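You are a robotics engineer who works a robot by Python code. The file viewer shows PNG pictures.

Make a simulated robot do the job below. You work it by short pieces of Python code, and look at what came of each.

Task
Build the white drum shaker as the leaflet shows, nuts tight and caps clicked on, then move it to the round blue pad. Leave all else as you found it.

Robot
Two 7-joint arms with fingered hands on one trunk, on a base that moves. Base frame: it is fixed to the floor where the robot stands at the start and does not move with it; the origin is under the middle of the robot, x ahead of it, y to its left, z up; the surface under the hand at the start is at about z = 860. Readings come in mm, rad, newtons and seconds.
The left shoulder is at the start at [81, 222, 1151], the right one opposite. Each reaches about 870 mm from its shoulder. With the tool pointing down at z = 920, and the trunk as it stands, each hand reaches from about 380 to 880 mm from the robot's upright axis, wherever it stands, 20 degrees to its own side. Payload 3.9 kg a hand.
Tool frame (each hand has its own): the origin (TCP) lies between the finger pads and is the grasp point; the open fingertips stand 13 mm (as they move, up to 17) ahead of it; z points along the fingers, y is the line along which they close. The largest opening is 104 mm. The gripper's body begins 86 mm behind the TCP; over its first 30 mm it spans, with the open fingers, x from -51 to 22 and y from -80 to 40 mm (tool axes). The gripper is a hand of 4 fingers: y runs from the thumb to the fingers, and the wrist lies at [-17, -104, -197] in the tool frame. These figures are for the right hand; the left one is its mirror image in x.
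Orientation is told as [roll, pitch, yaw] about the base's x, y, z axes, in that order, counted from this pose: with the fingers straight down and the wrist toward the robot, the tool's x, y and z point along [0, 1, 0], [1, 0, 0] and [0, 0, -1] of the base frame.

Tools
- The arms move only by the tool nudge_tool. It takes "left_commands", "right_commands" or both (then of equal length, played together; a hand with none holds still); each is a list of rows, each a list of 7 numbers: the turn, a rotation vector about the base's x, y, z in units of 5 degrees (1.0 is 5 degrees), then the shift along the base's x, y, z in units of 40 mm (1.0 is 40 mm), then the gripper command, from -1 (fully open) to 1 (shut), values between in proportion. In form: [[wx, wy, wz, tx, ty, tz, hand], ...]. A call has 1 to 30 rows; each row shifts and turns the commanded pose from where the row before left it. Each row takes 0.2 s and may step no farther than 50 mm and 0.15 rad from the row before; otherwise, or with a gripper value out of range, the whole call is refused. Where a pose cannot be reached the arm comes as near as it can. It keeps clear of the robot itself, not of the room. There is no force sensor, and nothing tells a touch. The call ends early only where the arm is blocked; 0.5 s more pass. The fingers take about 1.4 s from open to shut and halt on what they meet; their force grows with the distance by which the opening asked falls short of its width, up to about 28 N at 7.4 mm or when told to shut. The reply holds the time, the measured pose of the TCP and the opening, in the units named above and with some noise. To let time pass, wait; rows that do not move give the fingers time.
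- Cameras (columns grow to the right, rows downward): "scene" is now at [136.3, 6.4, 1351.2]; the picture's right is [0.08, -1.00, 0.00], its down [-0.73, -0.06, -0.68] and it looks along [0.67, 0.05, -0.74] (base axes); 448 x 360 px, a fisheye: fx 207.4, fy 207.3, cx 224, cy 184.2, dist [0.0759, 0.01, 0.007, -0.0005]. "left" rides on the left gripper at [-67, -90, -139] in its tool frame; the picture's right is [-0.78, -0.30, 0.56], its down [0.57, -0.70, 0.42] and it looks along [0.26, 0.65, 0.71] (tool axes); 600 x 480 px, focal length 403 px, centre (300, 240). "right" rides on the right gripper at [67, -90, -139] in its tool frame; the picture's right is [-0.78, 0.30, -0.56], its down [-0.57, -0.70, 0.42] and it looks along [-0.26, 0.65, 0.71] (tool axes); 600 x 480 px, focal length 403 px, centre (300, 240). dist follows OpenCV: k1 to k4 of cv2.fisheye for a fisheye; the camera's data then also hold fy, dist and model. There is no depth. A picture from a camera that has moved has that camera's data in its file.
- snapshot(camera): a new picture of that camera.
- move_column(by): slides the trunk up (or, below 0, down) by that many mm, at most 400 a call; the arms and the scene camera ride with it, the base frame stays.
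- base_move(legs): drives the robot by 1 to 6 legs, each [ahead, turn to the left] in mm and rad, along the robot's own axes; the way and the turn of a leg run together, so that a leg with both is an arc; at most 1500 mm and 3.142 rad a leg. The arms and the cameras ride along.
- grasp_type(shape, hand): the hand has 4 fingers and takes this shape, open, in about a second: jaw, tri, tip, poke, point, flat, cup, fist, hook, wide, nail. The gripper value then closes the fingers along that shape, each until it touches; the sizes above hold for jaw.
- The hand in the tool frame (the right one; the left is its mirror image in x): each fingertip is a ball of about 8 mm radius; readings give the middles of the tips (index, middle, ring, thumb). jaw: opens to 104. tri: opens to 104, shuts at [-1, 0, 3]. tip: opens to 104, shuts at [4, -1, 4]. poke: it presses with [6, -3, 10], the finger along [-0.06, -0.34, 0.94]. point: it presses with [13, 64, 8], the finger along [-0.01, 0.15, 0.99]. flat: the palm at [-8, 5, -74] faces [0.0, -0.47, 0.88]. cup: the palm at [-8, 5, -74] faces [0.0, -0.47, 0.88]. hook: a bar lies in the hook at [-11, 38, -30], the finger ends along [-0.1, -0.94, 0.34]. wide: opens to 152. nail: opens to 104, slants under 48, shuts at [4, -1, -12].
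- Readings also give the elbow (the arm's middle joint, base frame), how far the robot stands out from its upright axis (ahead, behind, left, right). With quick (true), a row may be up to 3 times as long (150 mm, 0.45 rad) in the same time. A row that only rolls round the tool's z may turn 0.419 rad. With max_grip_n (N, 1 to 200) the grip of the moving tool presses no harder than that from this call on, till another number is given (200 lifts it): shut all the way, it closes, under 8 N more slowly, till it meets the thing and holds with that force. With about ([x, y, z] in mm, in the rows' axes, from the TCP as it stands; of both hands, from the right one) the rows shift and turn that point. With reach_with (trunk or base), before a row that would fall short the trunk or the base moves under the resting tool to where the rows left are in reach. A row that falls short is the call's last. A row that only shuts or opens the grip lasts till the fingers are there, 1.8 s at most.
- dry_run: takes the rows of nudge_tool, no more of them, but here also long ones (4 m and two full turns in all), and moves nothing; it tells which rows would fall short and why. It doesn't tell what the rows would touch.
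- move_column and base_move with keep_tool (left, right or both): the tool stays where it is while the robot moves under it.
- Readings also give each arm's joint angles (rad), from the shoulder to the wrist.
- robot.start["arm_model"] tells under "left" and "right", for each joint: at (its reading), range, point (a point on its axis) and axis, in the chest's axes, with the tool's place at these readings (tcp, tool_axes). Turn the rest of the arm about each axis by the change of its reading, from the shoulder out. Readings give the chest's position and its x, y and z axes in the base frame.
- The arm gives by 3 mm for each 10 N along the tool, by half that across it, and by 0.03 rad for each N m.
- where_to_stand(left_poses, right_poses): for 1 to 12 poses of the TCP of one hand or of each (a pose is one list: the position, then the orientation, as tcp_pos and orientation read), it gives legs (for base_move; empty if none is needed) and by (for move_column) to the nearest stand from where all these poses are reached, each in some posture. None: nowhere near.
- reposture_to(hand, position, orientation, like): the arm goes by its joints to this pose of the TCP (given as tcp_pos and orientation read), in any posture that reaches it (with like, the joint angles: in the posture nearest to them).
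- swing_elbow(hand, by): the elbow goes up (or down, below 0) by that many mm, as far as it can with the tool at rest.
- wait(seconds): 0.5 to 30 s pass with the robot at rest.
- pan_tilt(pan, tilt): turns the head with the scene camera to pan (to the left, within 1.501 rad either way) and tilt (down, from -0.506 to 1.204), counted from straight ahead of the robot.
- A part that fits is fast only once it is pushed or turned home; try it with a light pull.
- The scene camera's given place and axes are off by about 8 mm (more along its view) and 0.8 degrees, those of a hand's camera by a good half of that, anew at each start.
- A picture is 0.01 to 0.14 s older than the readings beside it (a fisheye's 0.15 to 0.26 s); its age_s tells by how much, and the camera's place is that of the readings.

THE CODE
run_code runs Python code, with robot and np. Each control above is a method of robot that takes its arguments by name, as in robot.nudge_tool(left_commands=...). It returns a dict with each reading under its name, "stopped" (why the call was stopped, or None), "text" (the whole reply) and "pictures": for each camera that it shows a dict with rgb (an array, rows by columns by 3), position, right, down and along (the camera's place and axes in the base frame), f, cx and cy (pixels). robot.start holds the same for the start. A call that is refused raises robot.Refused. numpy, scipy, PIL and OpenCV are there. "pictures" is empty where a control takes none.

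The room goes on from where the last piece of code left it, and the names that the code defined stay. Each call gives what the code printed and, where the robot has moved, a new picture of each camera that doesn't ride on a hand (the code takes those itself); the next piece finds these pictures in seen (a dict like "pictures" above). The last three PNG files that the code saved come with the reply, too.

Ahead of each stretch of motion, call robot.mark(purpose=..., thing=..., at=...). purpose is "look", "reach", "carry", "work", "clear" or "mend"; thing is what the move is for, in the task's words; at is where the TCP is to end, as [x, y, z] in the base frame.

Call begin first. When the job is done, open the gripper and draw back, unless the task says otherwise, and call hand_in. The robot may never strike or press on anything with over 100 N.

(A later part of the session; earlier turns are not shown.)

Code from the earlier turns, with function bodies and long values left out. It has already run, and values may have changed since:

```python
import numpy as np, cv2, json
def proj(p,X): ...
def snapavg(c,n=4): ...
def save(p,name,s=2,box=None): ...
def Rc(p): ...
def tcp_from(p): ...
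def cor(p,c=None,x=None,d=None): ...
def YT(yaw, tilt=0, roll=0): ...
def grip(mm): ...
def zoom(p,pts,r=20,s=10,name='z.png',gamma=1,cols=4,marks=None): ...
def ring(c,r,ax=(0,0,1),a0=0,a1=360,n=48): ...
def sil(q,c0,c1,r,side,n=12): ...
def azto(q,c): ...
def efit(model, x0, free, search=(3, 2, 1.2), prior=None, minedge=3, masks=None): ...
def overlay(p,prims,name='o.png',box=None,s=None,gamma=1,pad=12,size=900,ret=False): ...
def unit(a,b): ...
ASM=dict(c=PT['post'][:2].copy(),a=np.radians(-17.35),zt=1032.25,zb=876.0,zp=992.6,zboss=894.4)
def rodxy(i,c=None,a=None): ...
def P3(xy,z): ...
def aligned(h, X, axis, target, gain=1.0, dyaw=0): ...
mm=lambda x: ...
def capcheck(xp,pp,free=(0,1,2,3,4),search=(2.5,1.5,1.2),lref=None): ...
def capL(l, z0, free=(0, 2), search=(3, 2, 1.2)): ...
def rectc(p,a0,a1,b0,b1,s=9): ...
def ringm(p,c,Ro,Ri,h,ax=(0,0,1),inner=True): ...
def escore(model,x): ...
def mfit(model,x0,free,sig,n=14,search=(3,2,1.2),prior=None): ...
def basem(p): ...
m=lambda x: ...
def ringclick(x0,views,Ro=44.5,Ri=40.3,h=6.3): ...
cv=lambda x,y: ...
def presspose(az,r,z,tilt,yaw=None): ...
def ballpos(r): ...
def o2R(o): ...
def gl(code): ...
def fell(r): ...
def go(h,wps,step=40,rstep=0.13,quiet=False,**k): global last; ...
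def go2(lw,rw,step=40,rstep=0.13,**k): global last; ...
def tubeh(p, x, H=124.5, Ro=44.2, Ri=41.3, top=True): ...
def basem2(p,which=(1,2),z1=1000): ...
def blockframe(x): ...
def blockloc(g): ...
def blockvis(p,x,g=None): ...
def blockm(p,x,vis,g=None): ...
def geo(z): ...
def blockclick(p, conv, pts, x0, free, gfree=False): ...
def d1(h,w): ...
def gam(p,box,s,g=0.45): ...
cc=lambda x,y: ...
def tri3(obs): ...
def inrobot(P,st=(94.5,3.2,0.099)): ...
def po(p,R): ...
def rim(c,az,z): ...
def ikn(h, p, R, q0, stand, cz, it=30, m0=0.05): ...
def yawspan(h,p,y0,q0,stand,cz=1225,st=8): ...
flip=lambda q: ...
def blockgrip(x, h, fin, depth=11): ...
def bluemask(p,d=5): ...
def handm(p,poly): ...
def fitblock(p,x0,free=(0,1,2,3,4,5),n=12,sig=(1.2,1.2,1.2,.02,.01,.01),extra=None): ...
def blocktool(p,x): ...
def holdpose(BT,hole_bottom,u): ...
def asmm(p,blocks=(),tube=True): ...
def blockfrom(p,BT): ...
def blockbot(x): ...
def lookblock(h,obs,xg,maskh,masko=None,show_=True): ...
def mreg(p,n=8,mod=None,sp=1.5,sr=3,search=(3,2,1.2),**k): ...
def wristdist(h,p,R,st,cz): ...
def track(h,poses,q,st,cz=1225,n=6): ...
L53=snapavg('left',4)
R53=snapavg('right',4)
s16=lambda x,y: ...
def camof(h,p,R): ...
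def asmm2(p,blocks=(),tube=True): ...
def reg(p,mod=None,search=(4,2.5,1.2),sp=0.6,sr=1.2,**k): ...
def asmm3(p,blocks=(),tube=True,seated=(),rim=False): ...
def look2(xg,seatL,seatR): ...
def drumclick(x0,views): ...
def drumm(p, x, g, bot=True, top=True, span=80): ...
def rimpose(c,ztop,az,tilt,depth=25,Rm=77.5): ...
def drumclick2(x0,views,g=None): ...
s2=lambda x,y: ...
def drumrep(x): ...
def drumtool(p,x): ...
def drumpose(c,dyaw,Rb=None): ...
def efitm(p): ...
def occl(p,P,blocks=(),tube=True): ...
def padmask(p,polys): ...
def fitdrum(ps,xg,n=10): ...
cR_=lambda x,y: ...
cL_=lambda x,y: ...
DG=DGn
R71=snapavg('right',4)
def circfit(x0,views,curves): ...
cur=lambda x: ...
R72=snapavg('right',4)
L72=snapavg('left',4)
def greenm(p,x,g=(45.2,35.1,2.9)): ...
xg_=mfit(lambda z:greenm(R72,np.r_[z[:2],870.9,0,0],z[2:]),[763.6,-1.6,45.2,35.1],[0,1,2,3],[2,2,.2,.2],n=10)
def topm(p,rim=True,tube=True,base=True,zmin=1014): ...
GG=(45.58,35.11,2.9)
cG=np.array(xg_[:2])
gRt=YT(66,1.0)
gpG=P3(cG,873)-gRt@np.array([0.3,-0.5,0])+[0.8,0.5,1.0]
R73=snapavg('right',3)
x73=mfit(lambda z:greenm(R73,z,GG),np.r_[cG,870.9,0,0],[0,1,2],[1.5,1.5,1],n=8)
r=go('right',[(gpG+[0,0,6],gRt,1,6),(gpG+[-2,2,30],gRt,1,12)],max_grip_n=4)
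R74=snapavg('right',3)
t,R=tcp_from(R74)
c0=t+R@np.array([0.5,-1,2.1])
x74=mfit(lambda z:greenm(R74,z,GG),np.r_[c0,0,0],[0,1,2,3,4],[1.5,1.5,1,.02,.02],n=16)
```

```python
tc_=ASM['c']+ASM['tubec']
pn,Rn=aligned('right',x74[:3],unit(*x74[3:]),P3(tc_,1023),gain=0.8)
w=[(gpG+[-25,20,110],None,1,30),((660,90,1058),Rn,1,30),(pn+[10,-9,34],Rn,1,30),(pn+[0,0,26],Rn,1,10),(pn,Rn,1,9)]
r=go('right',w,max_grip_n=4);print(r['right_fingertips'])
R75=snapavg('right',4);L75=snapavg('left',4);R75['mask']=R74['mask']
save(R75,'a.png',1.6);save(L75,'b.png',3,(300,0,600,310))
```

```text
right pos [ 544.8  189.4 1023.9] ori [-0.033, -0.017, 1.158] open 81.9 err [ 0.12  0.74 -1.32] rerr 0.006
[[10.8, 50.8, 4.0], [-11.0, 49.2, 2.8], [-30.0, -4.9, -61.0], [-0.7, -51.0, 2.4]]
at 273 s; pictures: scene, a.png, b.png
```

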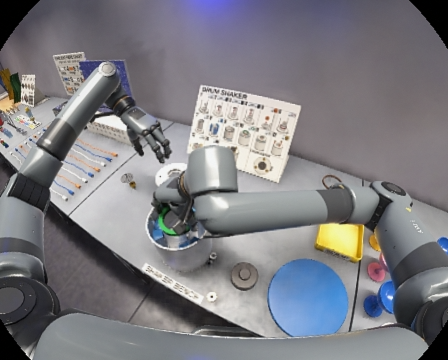

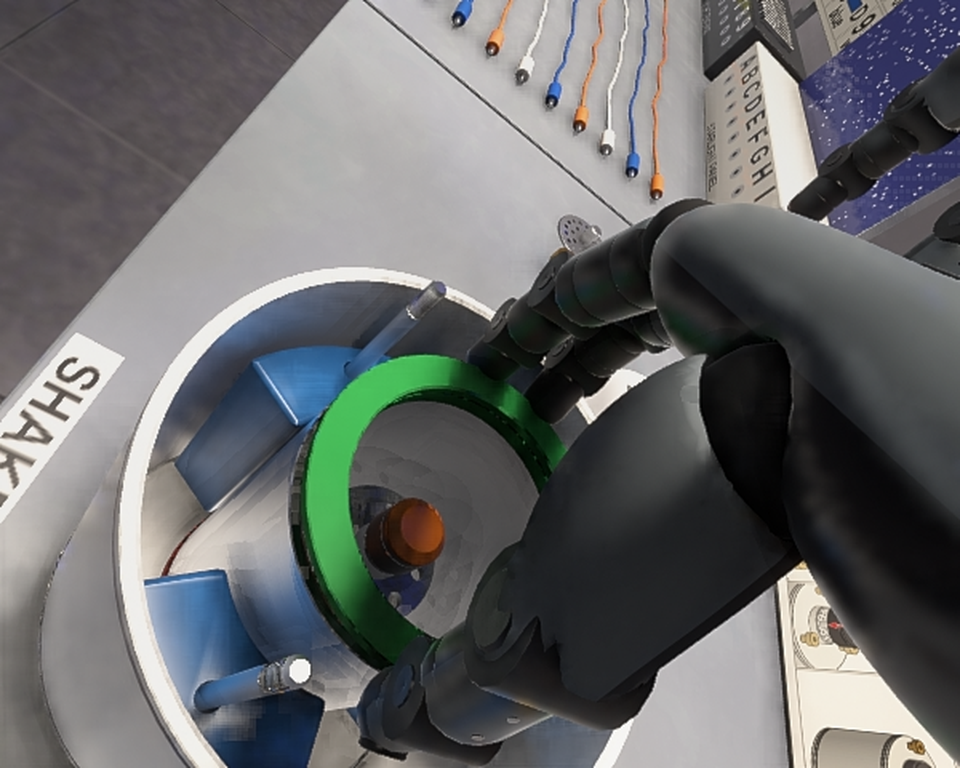

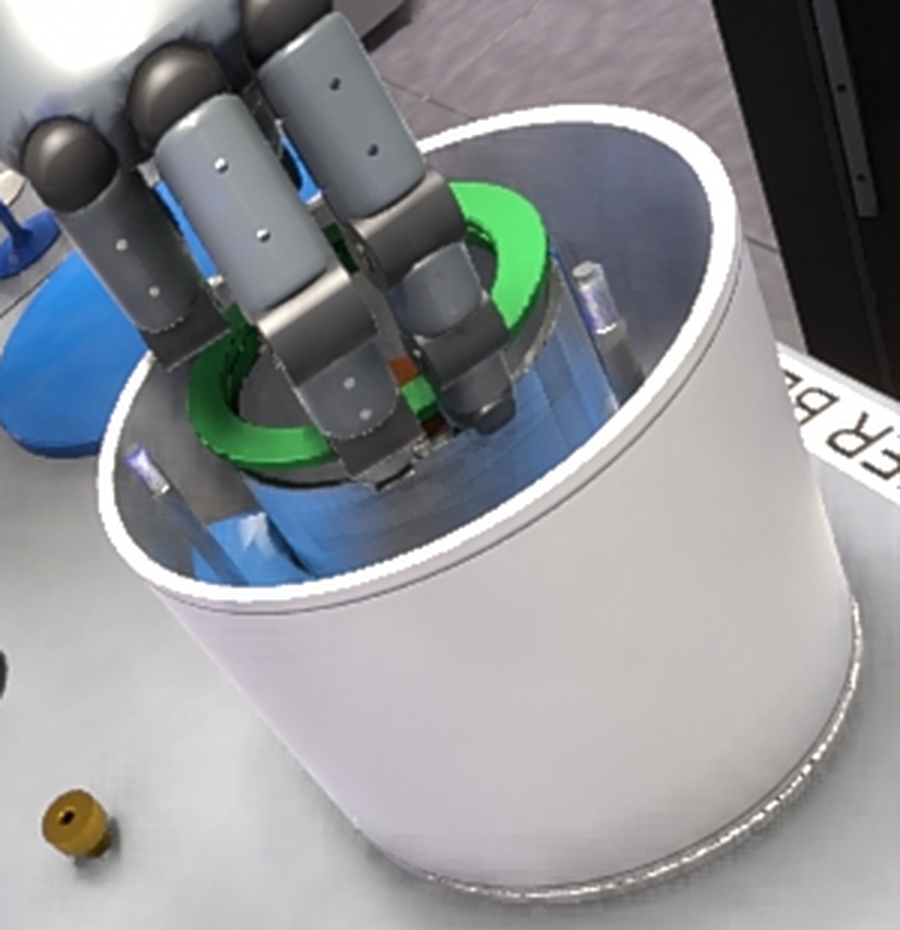

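```python
def masked(M):
    o=[]
    for p,P,T in M:
        if 'mask' in p:
            uv=proj(cor(p),P);k=~p['mask'][np.clip(uv[:,1].astype(int),0,479),np.clip(uv[:,0].astype(int),0,599)]&(uv[:,0]>0)&(uv[:,1]>0)&(uv[:,0]<600)&(uv[:,1]<480);P=P[k];T=T[k]
        if len(P):o.append((p,P,T))
    return o
handm(L75,[[(300,0),(415,0),(445,52),(458,80),(472,112),(474,140),(440,165),(415,162),(385,118),(352,126),(320,80),(300,60)]])
L75['dp']=L72['dp'].copy()
reg(L75,mod=lambda p:masked(topm(p,tube=False)),sp=1.2,sr=2,search=(1.5,1.1))
mreg(R75,mod=lambda p:masked(topm(p,tube=False,base=False)),sp=1.2,sr=2,search=(3,2,1.2))
xt2=efit(lambda x:[(p,*ring(x[:3],r_,n=70)) for p in(L72,R71) for r_ in(44.2,41.3)],np.r_[tc_,1008.4],[0,1,2],search=(1.2,1));print('tube',xt2,tc_)
x75=mfit(lambda z:greenm(R75,z,GG)+greenm(L75,z,GG),np.r_[tc_,1022,0,0],[0,1,2,3,4],[1.5,1.5,1,.02,.02],n=16);print(x75[:3],np.degrees(x75[3:]))
overlay(R75,greenm(R75,x75,GG)+masked(topm(R75,base=False)),'a.png',box=(60,150,400,480),s=3);overlay(L75,greenm(L75,x75,GG)+masked(topm(L75)),'b.png',box=(320,20,560,220),s=5)
```

```text
reg left [ 0.16 -1.2   0.93  0.26  0.69  1.01] n 269 inl 194
  mreg right [3013, 3012, 2992, 2990, 2990, 2699, 2444, 1423] [ 0.12 -0.25  1.07  0.54  0.89  0.02]
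  fit n 144 inl 97 med 0.32
tube [ 541.97  188.92 1008.51] [543.04 189.39]
   3783 [ 543.85  189.8  1023.17   -0.01    0.02]
   3766 [ 543.94  189.8  1023.1    -0.01    0.02]
   3765 [ 543.93  189.81 1023.13   -0.01    0.02]
[ 543.85  189.8  1023.17] [-0.34  1.11]
a.png (60, 150, 400, 480) 3
b.png (320, 20, 560, 220) 5
at 273 s; pictures: a.png, b.png
```

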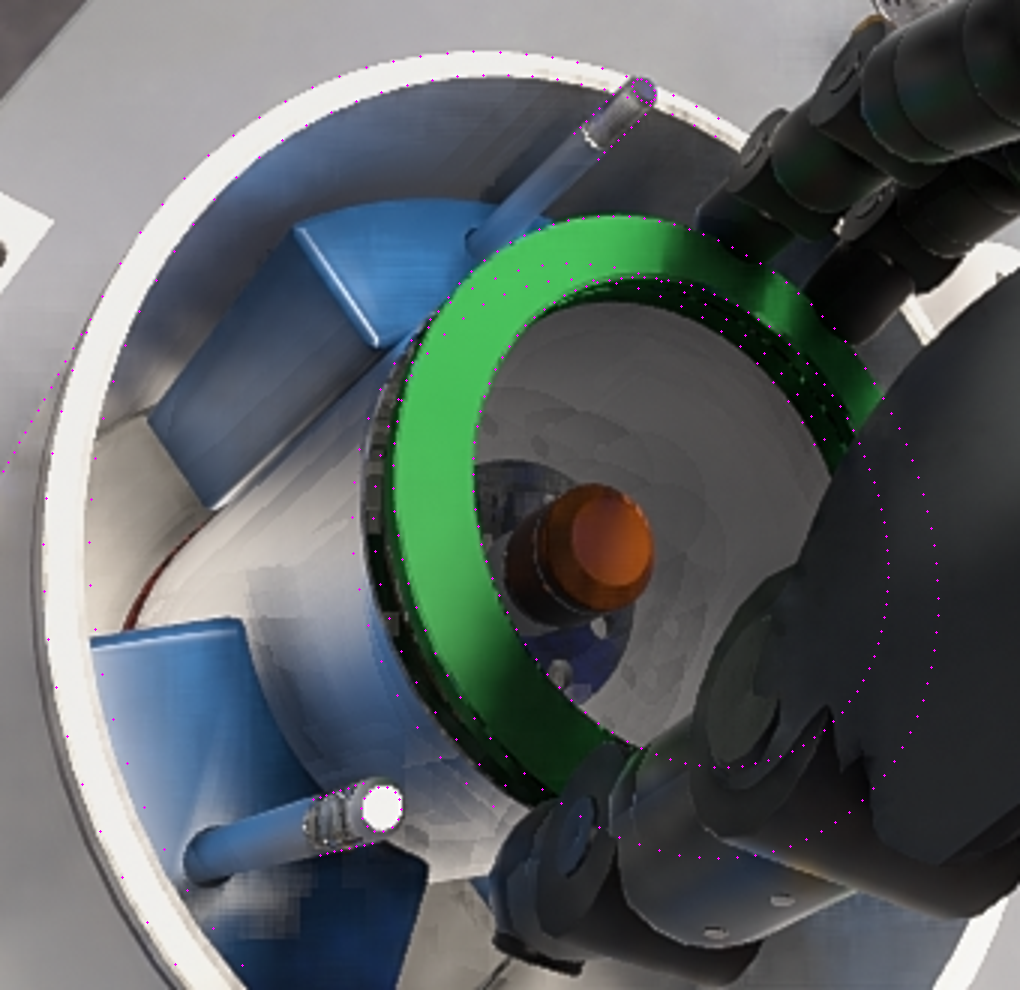

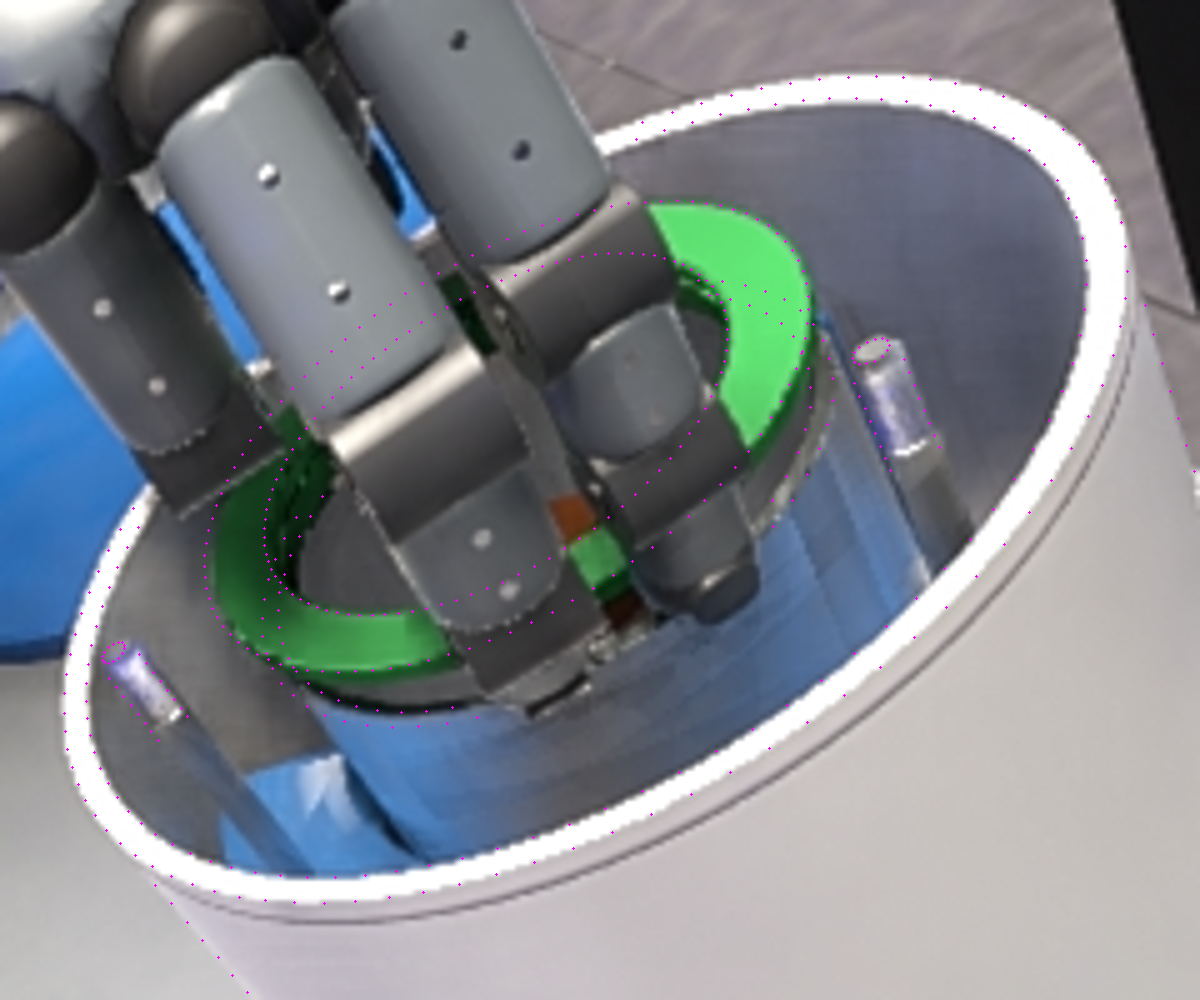

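```python
tc_=np.array([542.5,189.2])
pn,Rn=aligned('right',x75[:3],unit(*x75[3:]),P3(tc_,1019),gain=0.8)
pe=pn+[0,0,1011.4-1019]
r=go('right',[(pn,Rn,1,2.5),(pe,Rn,1,2.5)],max_grip_n=4);print(r['right_fingertips'])
R76=snapavg('right',4);L76=snapavg('left',4);R76['mask']=R74['mask']
handm(L76,[[(300,0),(420,0),(450,60),(465,90),(480,125),(480,150),(445,175),(420,172),(390,128),(357,136),(325,90),(300,70)]]);L76['dp']=L75['dp'].copy()
reg(L76,mod=lambda p:masked(topm(p,tube=False)),sp=1.2,sr=2,search=(1.5,1.1))
mreg(R76,n=5,mod=lambda p:masked(topm(p,tube=False,base=False)),sp=1.2,sr=2,search=(3,2,1.2))
x76=mfit(lambda z:greenm(R76,z,GG)+greenm(L76,z,GG),np.r_[tc_,1012,0,0],[0,1,2,3,4],[1.5,1.5,1,.02,.02],n=16);print(x76[:3],np.degrees(x76[3:]))
overlay(R76,greenm(R76,x76,GG),'a.png',box=(60,150,400,480),s=3);overlay(L76,greenm(L76,x76,GG),'b.png',box=(320,20,560,220),s=5)
```

```text
right pos [ 544.   188.1 1013.6] ori [-0.026, -0.028, 1.158] open 81.9 err [0.67 0.07 0.17] rerr 0.008
[[10.8, 50.8, 4.0], [-11.0, 49.2, 2.8], [-30.0, -4.9, -61.0], [-0.7, -51.0, 2.4]]
  reg left [ 1.24 -0.15  1.47  0.1   0.24  0.91] n 211 inl 164
  mreg right [2787, 2783, 2783, 2768, 2761] [ 0.12  0.02  0.46  0.47  1.63 -0.04]
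   3534 [ 542.75  189.03 1016.29    0.01    0.05]
   3397 [ 542.25  188.69 1015.75   -0.01    0.03]
   3375 [ 542.26  188.68 1015.76   -0.01    0.03]
[ 542.75  189.03 1016.29] [0.71 2.88]
a.png (60, 150, 400, 480) 3
b.png (320, 20, 560, 220) 5
at 275 s; pictures: scene, a.png, b.png
```

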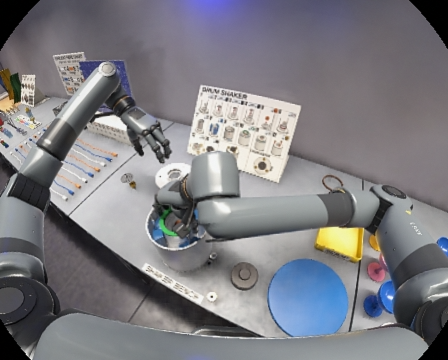

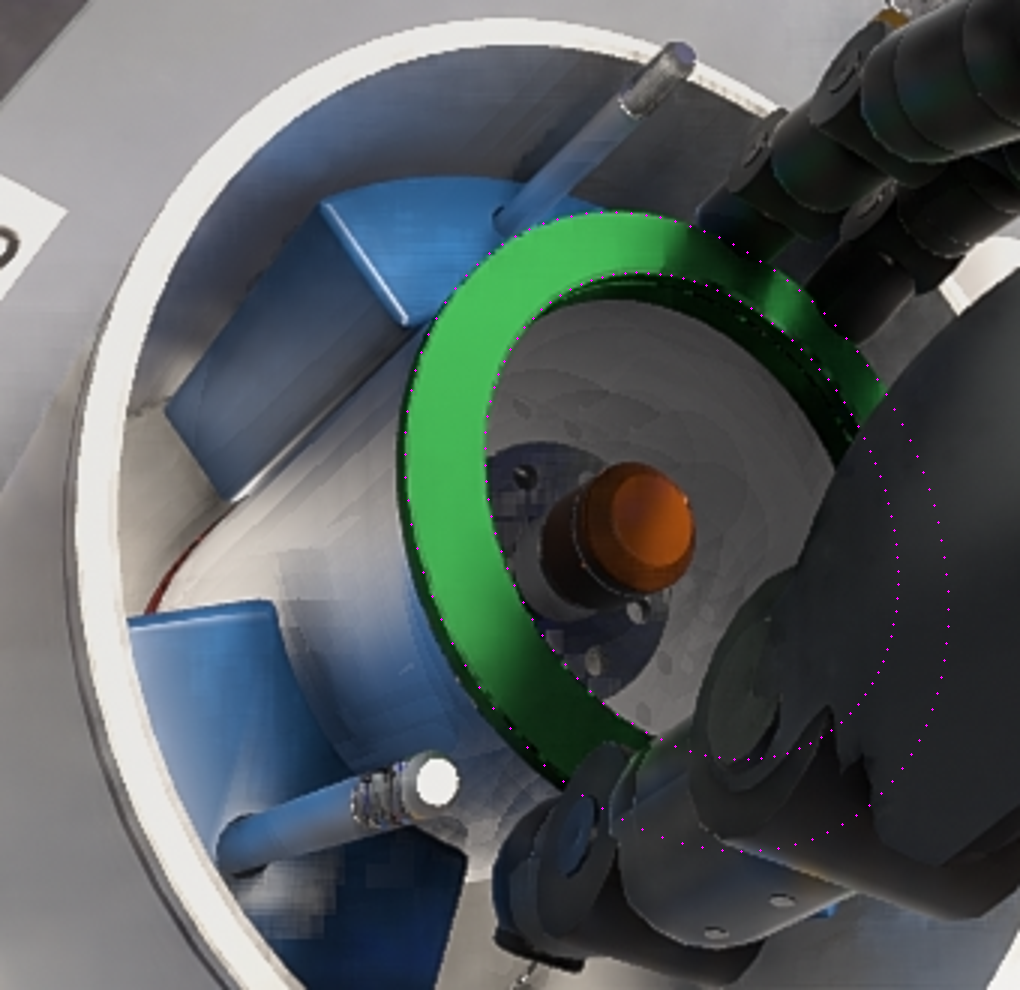

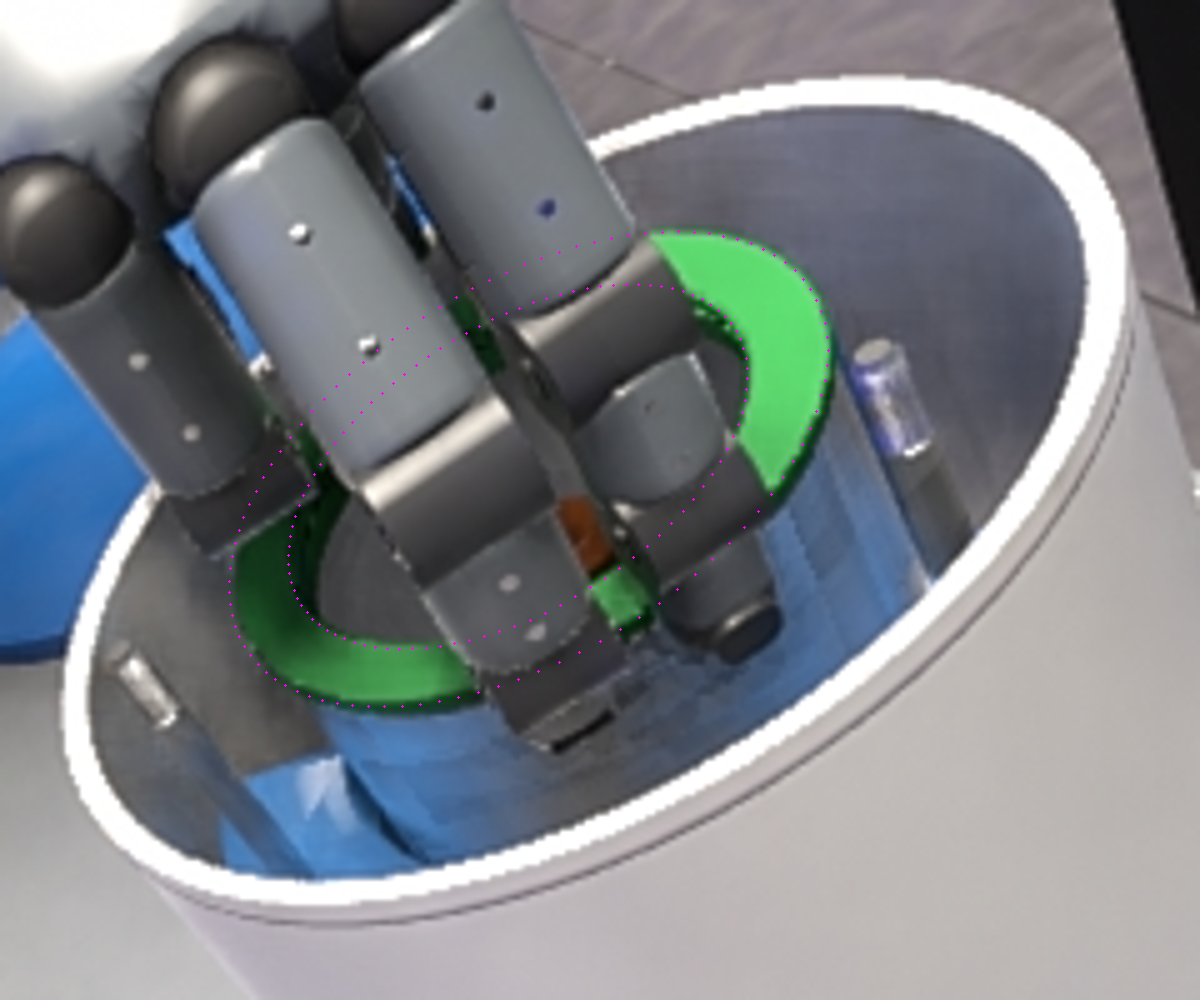

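```python
pe2=pe+[0.4,1.6,-0.3]
r=go('right',[(pe2,Rn,1,0.9)],max_grip_n=4)
def lookgreen(xg,maskL,maskR):
    R=snapavg('right',4);L=snapavg('left',4);R['mask']=maskR;L['mask']=maskL
    mreg(L,n=4,mod=lambda p:masked(topm(p,tube=False)),sp=1.2,sr=2,search=(2.5,1.5,1.1))
    mreg(R,n=5,mod=lambda p:masked(topm(p,tube=False,base=False)),sp=1.2,sr=2,search=(3,2,1.2))
    x=mfit(lambda z:greenm(R,z,GG)+greenm(L,z,GG),xg,[0,1,2,3,4],[1.5,1.5,1.5,.02,.02],n=20);print(x[:3],np.degrees(x[3:]))
    overlay(R,greenm(R,x,GG),'a.png',box=(60,150,400,480),s=3);overlay(L,greenm(L,x,GG),'b.png',box=(320,20,560,220),s=5);return x,L,R
x77,L77,R77=lookgreen(np.r_[tc_,1015,0,0.03],L76['mask'],R74['mask'])
```

```text
right pos [ 544.5  187.  1011.7] ori [-0.026, -0.032, 1.159] open 81.9 err [ 0.77 -2.63 -1.43] rerr 0.010
  mreg left [5941, 5936, 5936, 5935] [ 1.59  0.16  1.98 -0.02  0.26  0.92]
  mreg right [2833, 2833, 2831, 2813, 1932] [0.32 0.08 1.11 0.37 1.61 0.28]
   3681 [ 542.45  189.48 1014.84    0.      0.03]
   3653 [ 542.45  189.44 1014.87    0.      0.03]
   3652 [ 542.46  189.45 1014.84    0.      0.03]
[ 542.45  189.48 1014.84] [0.2 1.6]
a.png (60, 150, 400, 480) 3
b.png (320, 20, 560, 220) 5
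at 275 s; pictures: scene, a.png, b.png
```

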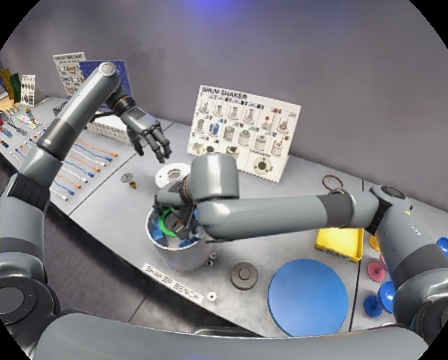

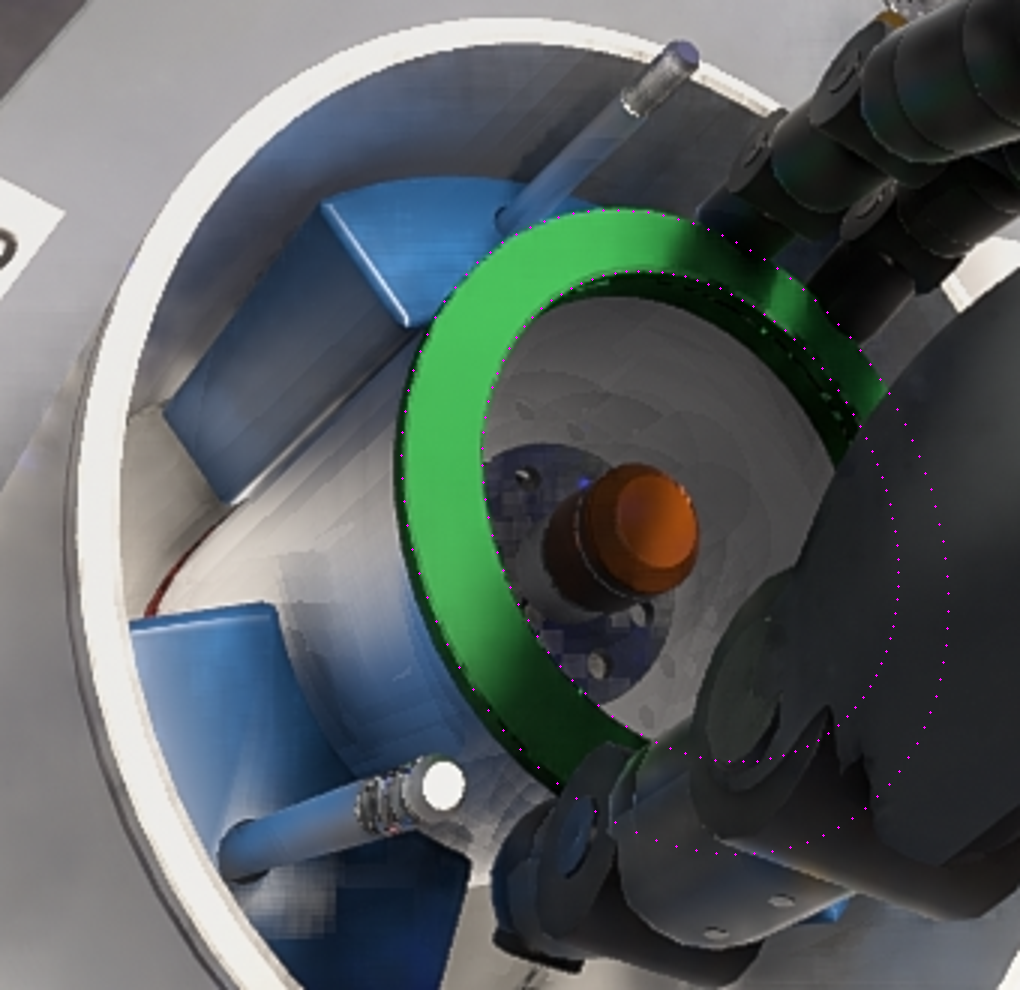

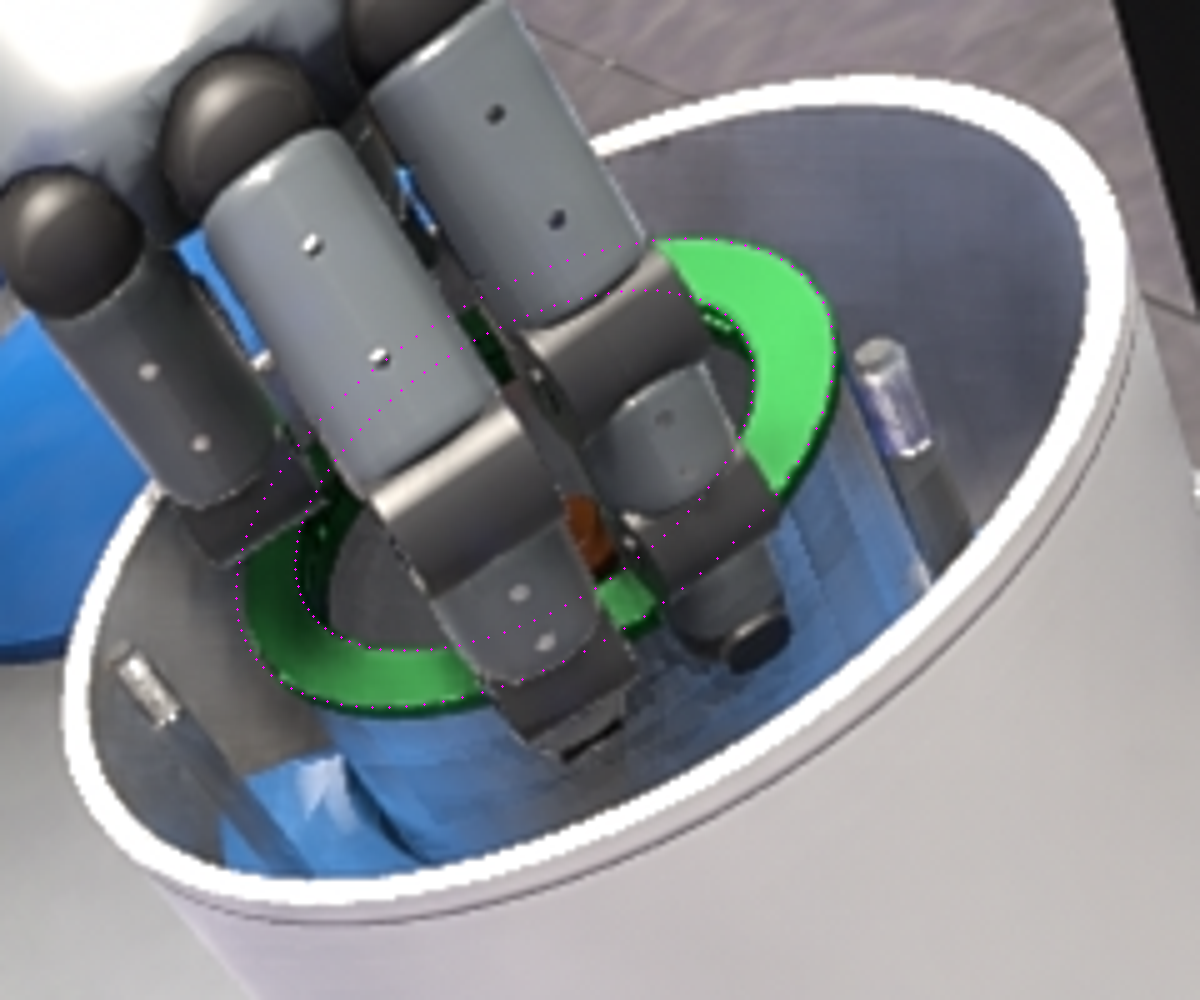

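```python
robot.mark(purpose='clear',thing='green ring',at=[float(v) for v in pe2+[0,0,48]])
r=go('right',[(None,None,grip(101))],max_grip_n=4)
r=go('right',[(pe2+[0,-1,14],Rn,None,7),(pe2+[0,-1,46],Rn,None,16)],max_grip_n=4)
handm(L76,[[(300,0),(400,0),(440,50),(440,90),(400,105),(340,90),(300,60)]])
x78,L78,R78=lookgreen(np.r_[tc_,1013.5,0,0],L76['mask'],R72['mask'])
```

```text
right pos [ 543.5  189.8 1012. ] ori [-0.027, -0.03, 1.159] open 97.1 err [-0.23  0.17 -1.13] rerr 0.009
right pos [ 543.8  189.  1056.4] ori [-0.027, -0.03, 1.159] open 97.1 err [ 0.07  0.37 -2.73] rerr 0.009
  mreg left [6355, 6354, 6354, 6351] [ 1.52  0.    2.16 -0.1   0.6   1.34]
  mreg right [3695, 3693, 3687, 3687, 3640] [-0.15  0.78  0.78  0.39 -0.12 -0.63]
   5689 [ 542.79  189.77 1013.53    0.01   -0.01]
   5680 [ 542.36  189.59 1013.3    -0.01   -0.01]
   5677 [ 542.51  189.88 1013.64    0.     -0.01]
[ 542.79  189.77 1013.53] [ 0.4  -0.31]
a.png (60, 150, 400, 480) 3
b.png (320, 20, 560, 220) 5
at 278 s; pictures: scene, a.png, b.png
```

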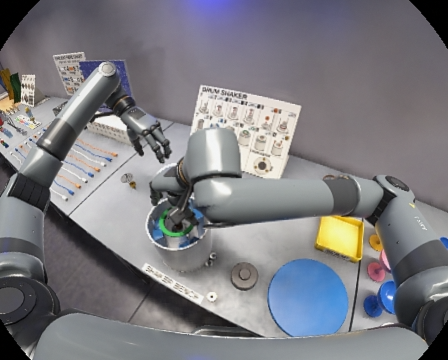

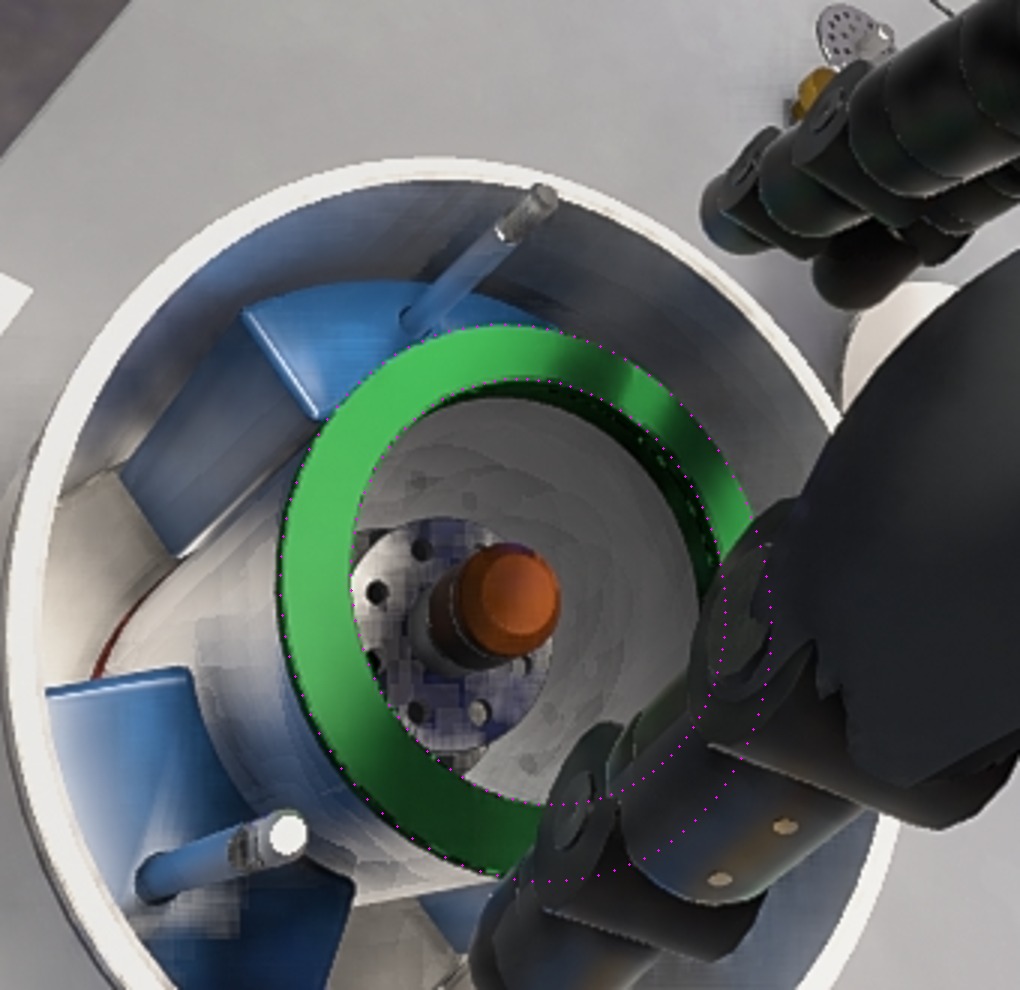

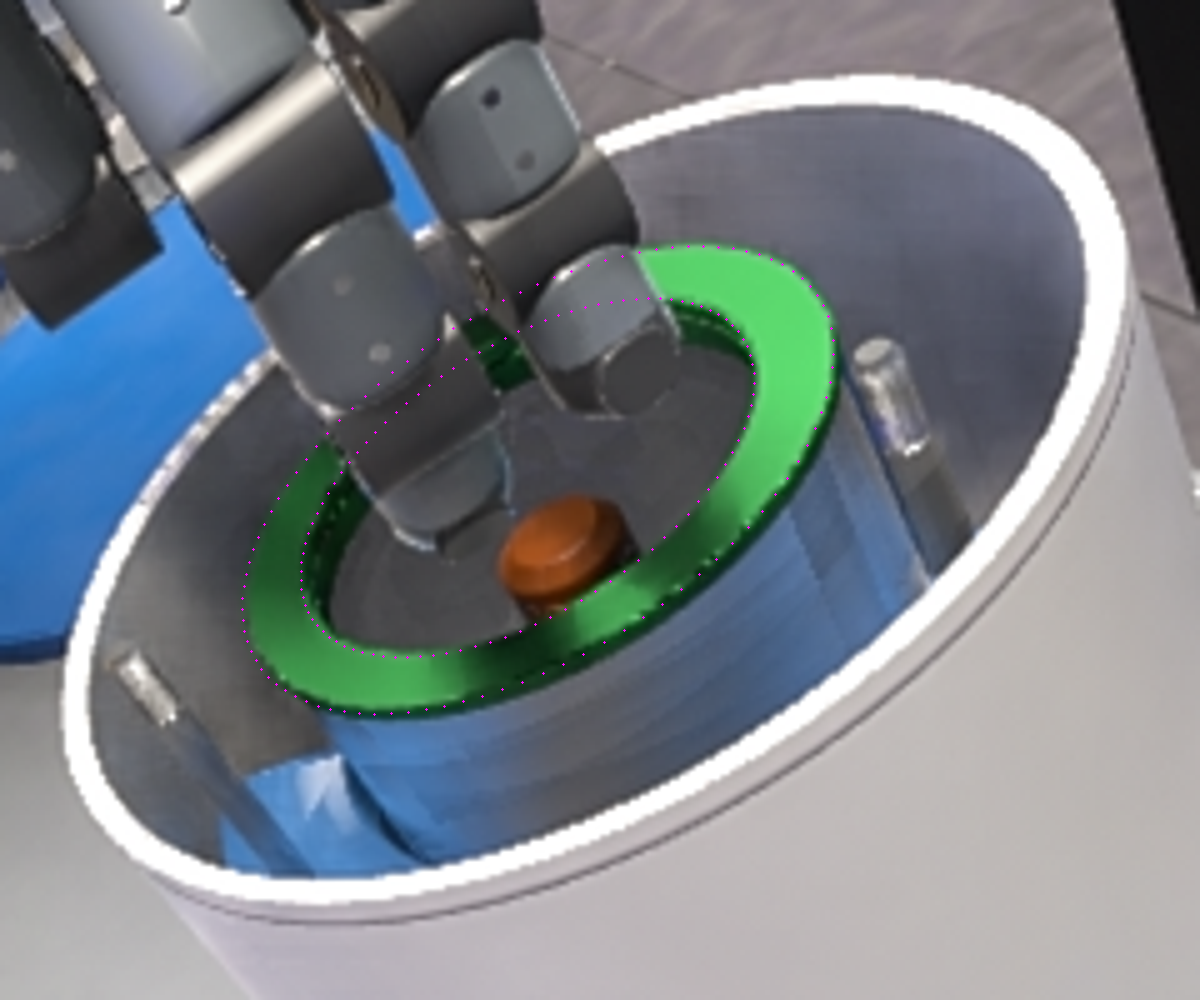

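```python
cn=zoom(R72,[(160,153)],r=32,s=14,name='a.png',gamma=0.8);cl2=zoom(R72,[(318,48)],r=68,s=7,name='b.png');cl3=zoom(L53,[(548,185)],r=95,s=5,name='c.png')
```

```text
a.png [(128, 121)] tile 896
b.png [(250, -20)] tile 952
c.png [(453, 90)] tile 950
at 278 s; pictures: a.png, b.png, c.png
```

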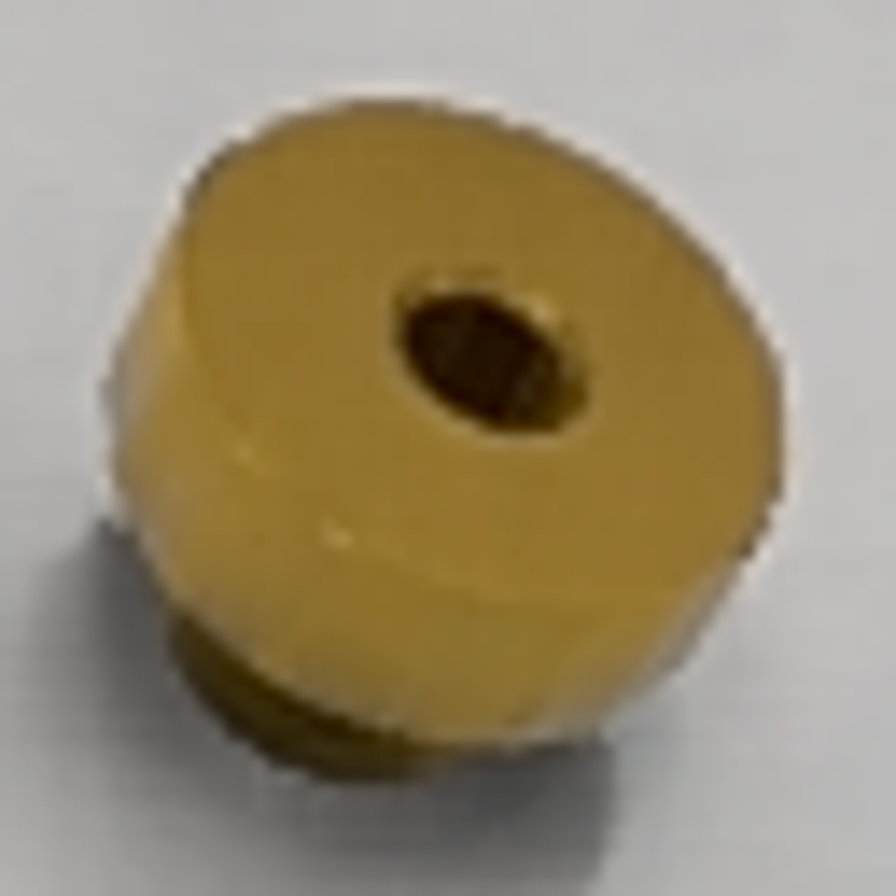

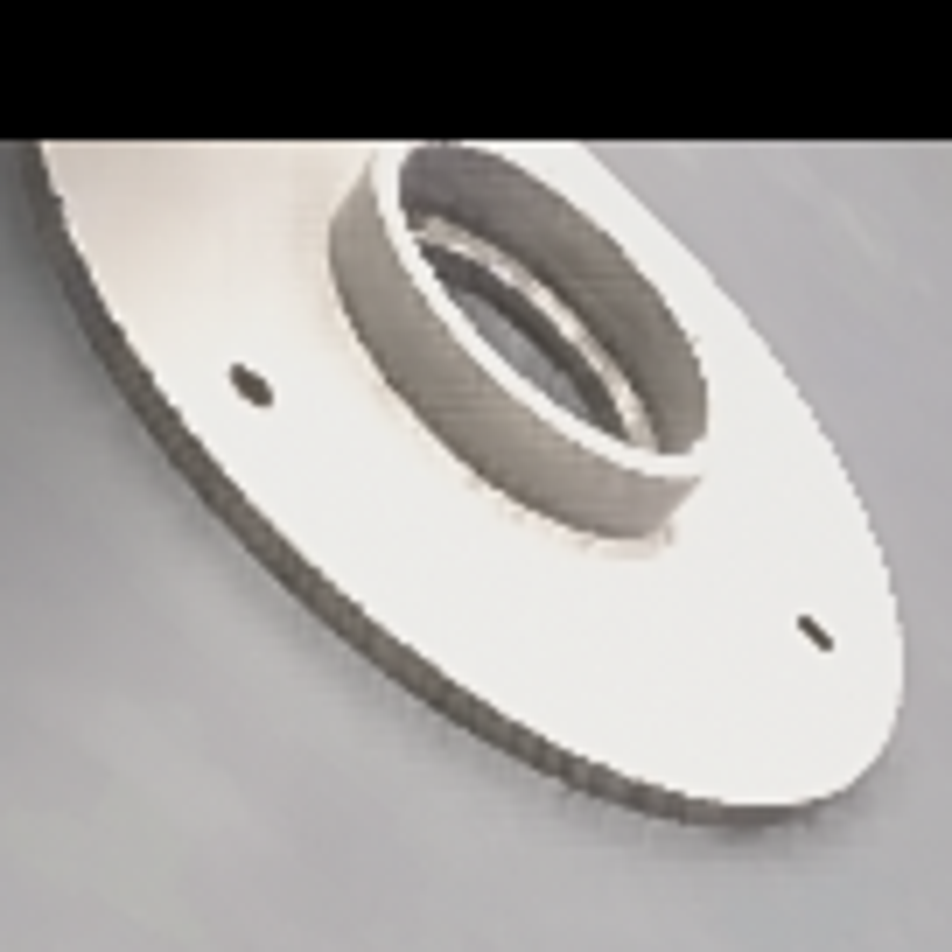

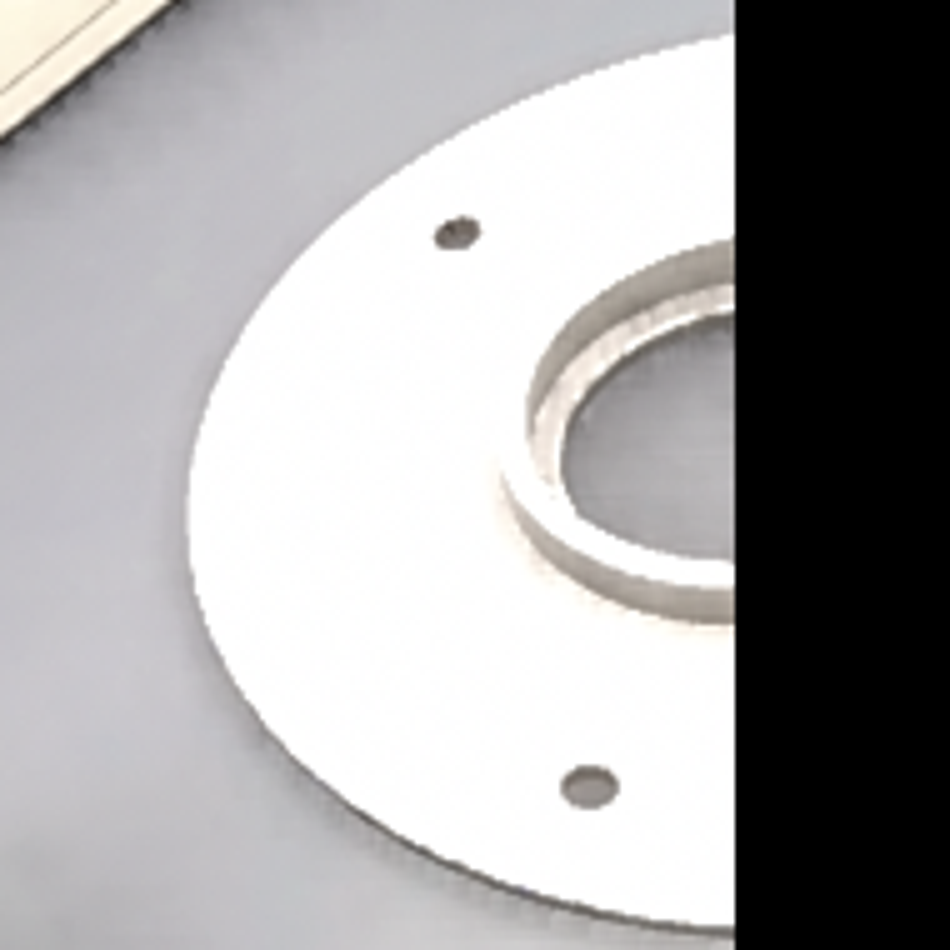

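```python
LG=dict(Ro=79.5,th=5.2,rh=3.5,Rn=33.,Rni=29.5,hn=14.,Rb=25.)
def lidframe(x): return blockframe(x)     # centre of the plate's top face, angle of a hole, tilt
def lidm(p,x,g=None,holes=True,under=True):
    g=g or LG;o,M=lidframe(x);a=M[:,2];q=cor(p);az=azto(q,o);top=o+g['hn']*a
    E=[ring(o,g['Ro'],a,n=140),ring(top,g['Rni'],a,az+100,az+260,30),ring(top,g['Rni'],a,az-50,az+50,14),ring(top,g['Rn'],a,az-70,az+70,26),ring(o,g['Rn'],a,az-70,az+70,26)]
    if under:E.append(ring(o-g['th']*a,g['Ro'],a,az-60,az+60,40))
    if holes:
        for k in range(3):
            t=2*np.pi*k/3;E.append(ring(o+62*(M[:,0]*np.cos(t)+M[:,1]*np.sin(t)),g['rh'],a,n=20))
    return [(p,P,T) for P,T in E]
def lidholes(x):
    o,M=lidframe(x);return np.array([o+62*(M[:,0]*np.cos(t)+M[:,1]*np.sin(t)) for t in 2*np.pi*np.arange(3)/3])
for p in(R53,):handm(p,[[(600,110),(420,115),(340,160),(300,205),(283,245),(300,262),(320,262),(320,285),(365,262),(330,310),(295,355),(240,385),(240,480),(600,480)]])
cur=lambda x:dict(ot=ring(P3(x[:2],x[2]),79.5,n=1440)[0],nt=ring(P3(x[:2],x[3]),x[4],n=720)[0],nb=ring(P3(x[:2],x[2]),x[4],n=720)[0],ni=ring(P3(x[:2],x[3]),x[5],n=720)[0],sh=ring(P3(x[:2],x[6]),x[5],n=720)[0],bi=ring(P3(x[:2],x[6]),x[7],n=720)[0])
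xl=circfit([829,317,867.6,881,33,29.5,867.6,25],[(R72,cl2,dict(ot=[(42,145),(130,345),(320,580),(520,740),(750,805),(903,680),(830,450),(590,148)],nt=[(372,175),(400,280),(500,400),(600,463),(690,474)],nb=[(330,250),(380,375),(480,480),(620,538)],ni=[(400,180),(440,145),(560,200),(660,300),(708,410),(670,453),(560,405),(440,280)],sh=[(450,220),(560,295),(640,390)],bi=[(450,252),(540,315),(610,400)])),
  (L53,cl3,dict(ot=[(730,33),(450,138),(250,320),(188,510),(270,730),(480,872),(730,925)],nt=[(503,470),(560,540),(640,578),(730,590)],nb=[(540,560),(620,608),(720,625)],ni=[(730,240),(600,295),(528,410),(600,530),(730,562)],sh=[(730,283),(620,320),(545,405)],bi=[(730,313),(630,350),(562,450)]))],cur)
LG.update(hn=xl[3]-xl[2],Rn=xl[4],Rni=xl[5],Rb=xl[7])
xL=efit(lambda z:sum([lidm(p,np.r_[z[:4],0,0],dict(LG,rh=z[4])) for p in(R53,L53,R72)],[]),np.r_[xl[:3],np.radians(-18.2),3.5],[0,1,2,3,4],search=(3,2,1.2));print(xL,np.degrees(xL[3]),LG)
LG['rh']=xL[4];xL=np.r_[xL[:4],0,0]
overlay(R53,lidm(R53,xL),'a.png');overlay(L53,lidm(L53,xL),'b.png',box=(480,90,600,285))
def nutcur(x):
    q=cor(R72);t=P3(x[:2],x[2]);b=P3(x[:2],x[4]);return dict(ot=ring(t,x[3],n=720)[0],ob=ring(b,x[3],n=720)[0],h=ring(t,x[5],n=360)[0],sb=ring(P3(x[:2],862.5),x[6],n=360)[0],s=np.vstack([sil(q,b,t,x[3],s,200)[0] for s in(1,-1)]))
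xn=circfit([684.8,81.3,884.3,12,873,3.5,7],[(R72,cn,dict(ot=[(185,240),(260,130),(400,98),(600,165),(740,300),(785,440),(740,555),(540,605),(340,538),(245,455)],ob=[(107,440),(180,610),(320,712),(470,747),(600,722)],h=[(395,320),(450,280),(545,312),(588,400),(520,435),(430,395)],sb=[(172,650),(250,745),(360,782),(430,768)],s=[(140,310),(680,660)]))],nutcur)
```

```text
rms 0.82 [828.96 316.77 868.66 881.44  32.72  28.57 869.71  23.74]
  fit n 596 inl 391 med 0.34
[829.49 316.32 867.98  -0.32   3.4 ] -18.319819814906147 {'Ro': 79.5, 'th': 5.2, 'rh': 3.5, 'Rn': np.float64(32.7238336645128), 'Rni': np.float64(28.569383703021956), 'hn': np.float64(12.783025714728751), 'Rb': np.float64(23.74032844262778)}
a.png (181, 118, 340, 274) 5
b.png (480, 90, 600, 285) 4
rms 0.24 [684.78  80.72 884.07  12.11 873.84   3.79   6.58]
at 278 s; pictures: a.png, b.png
```

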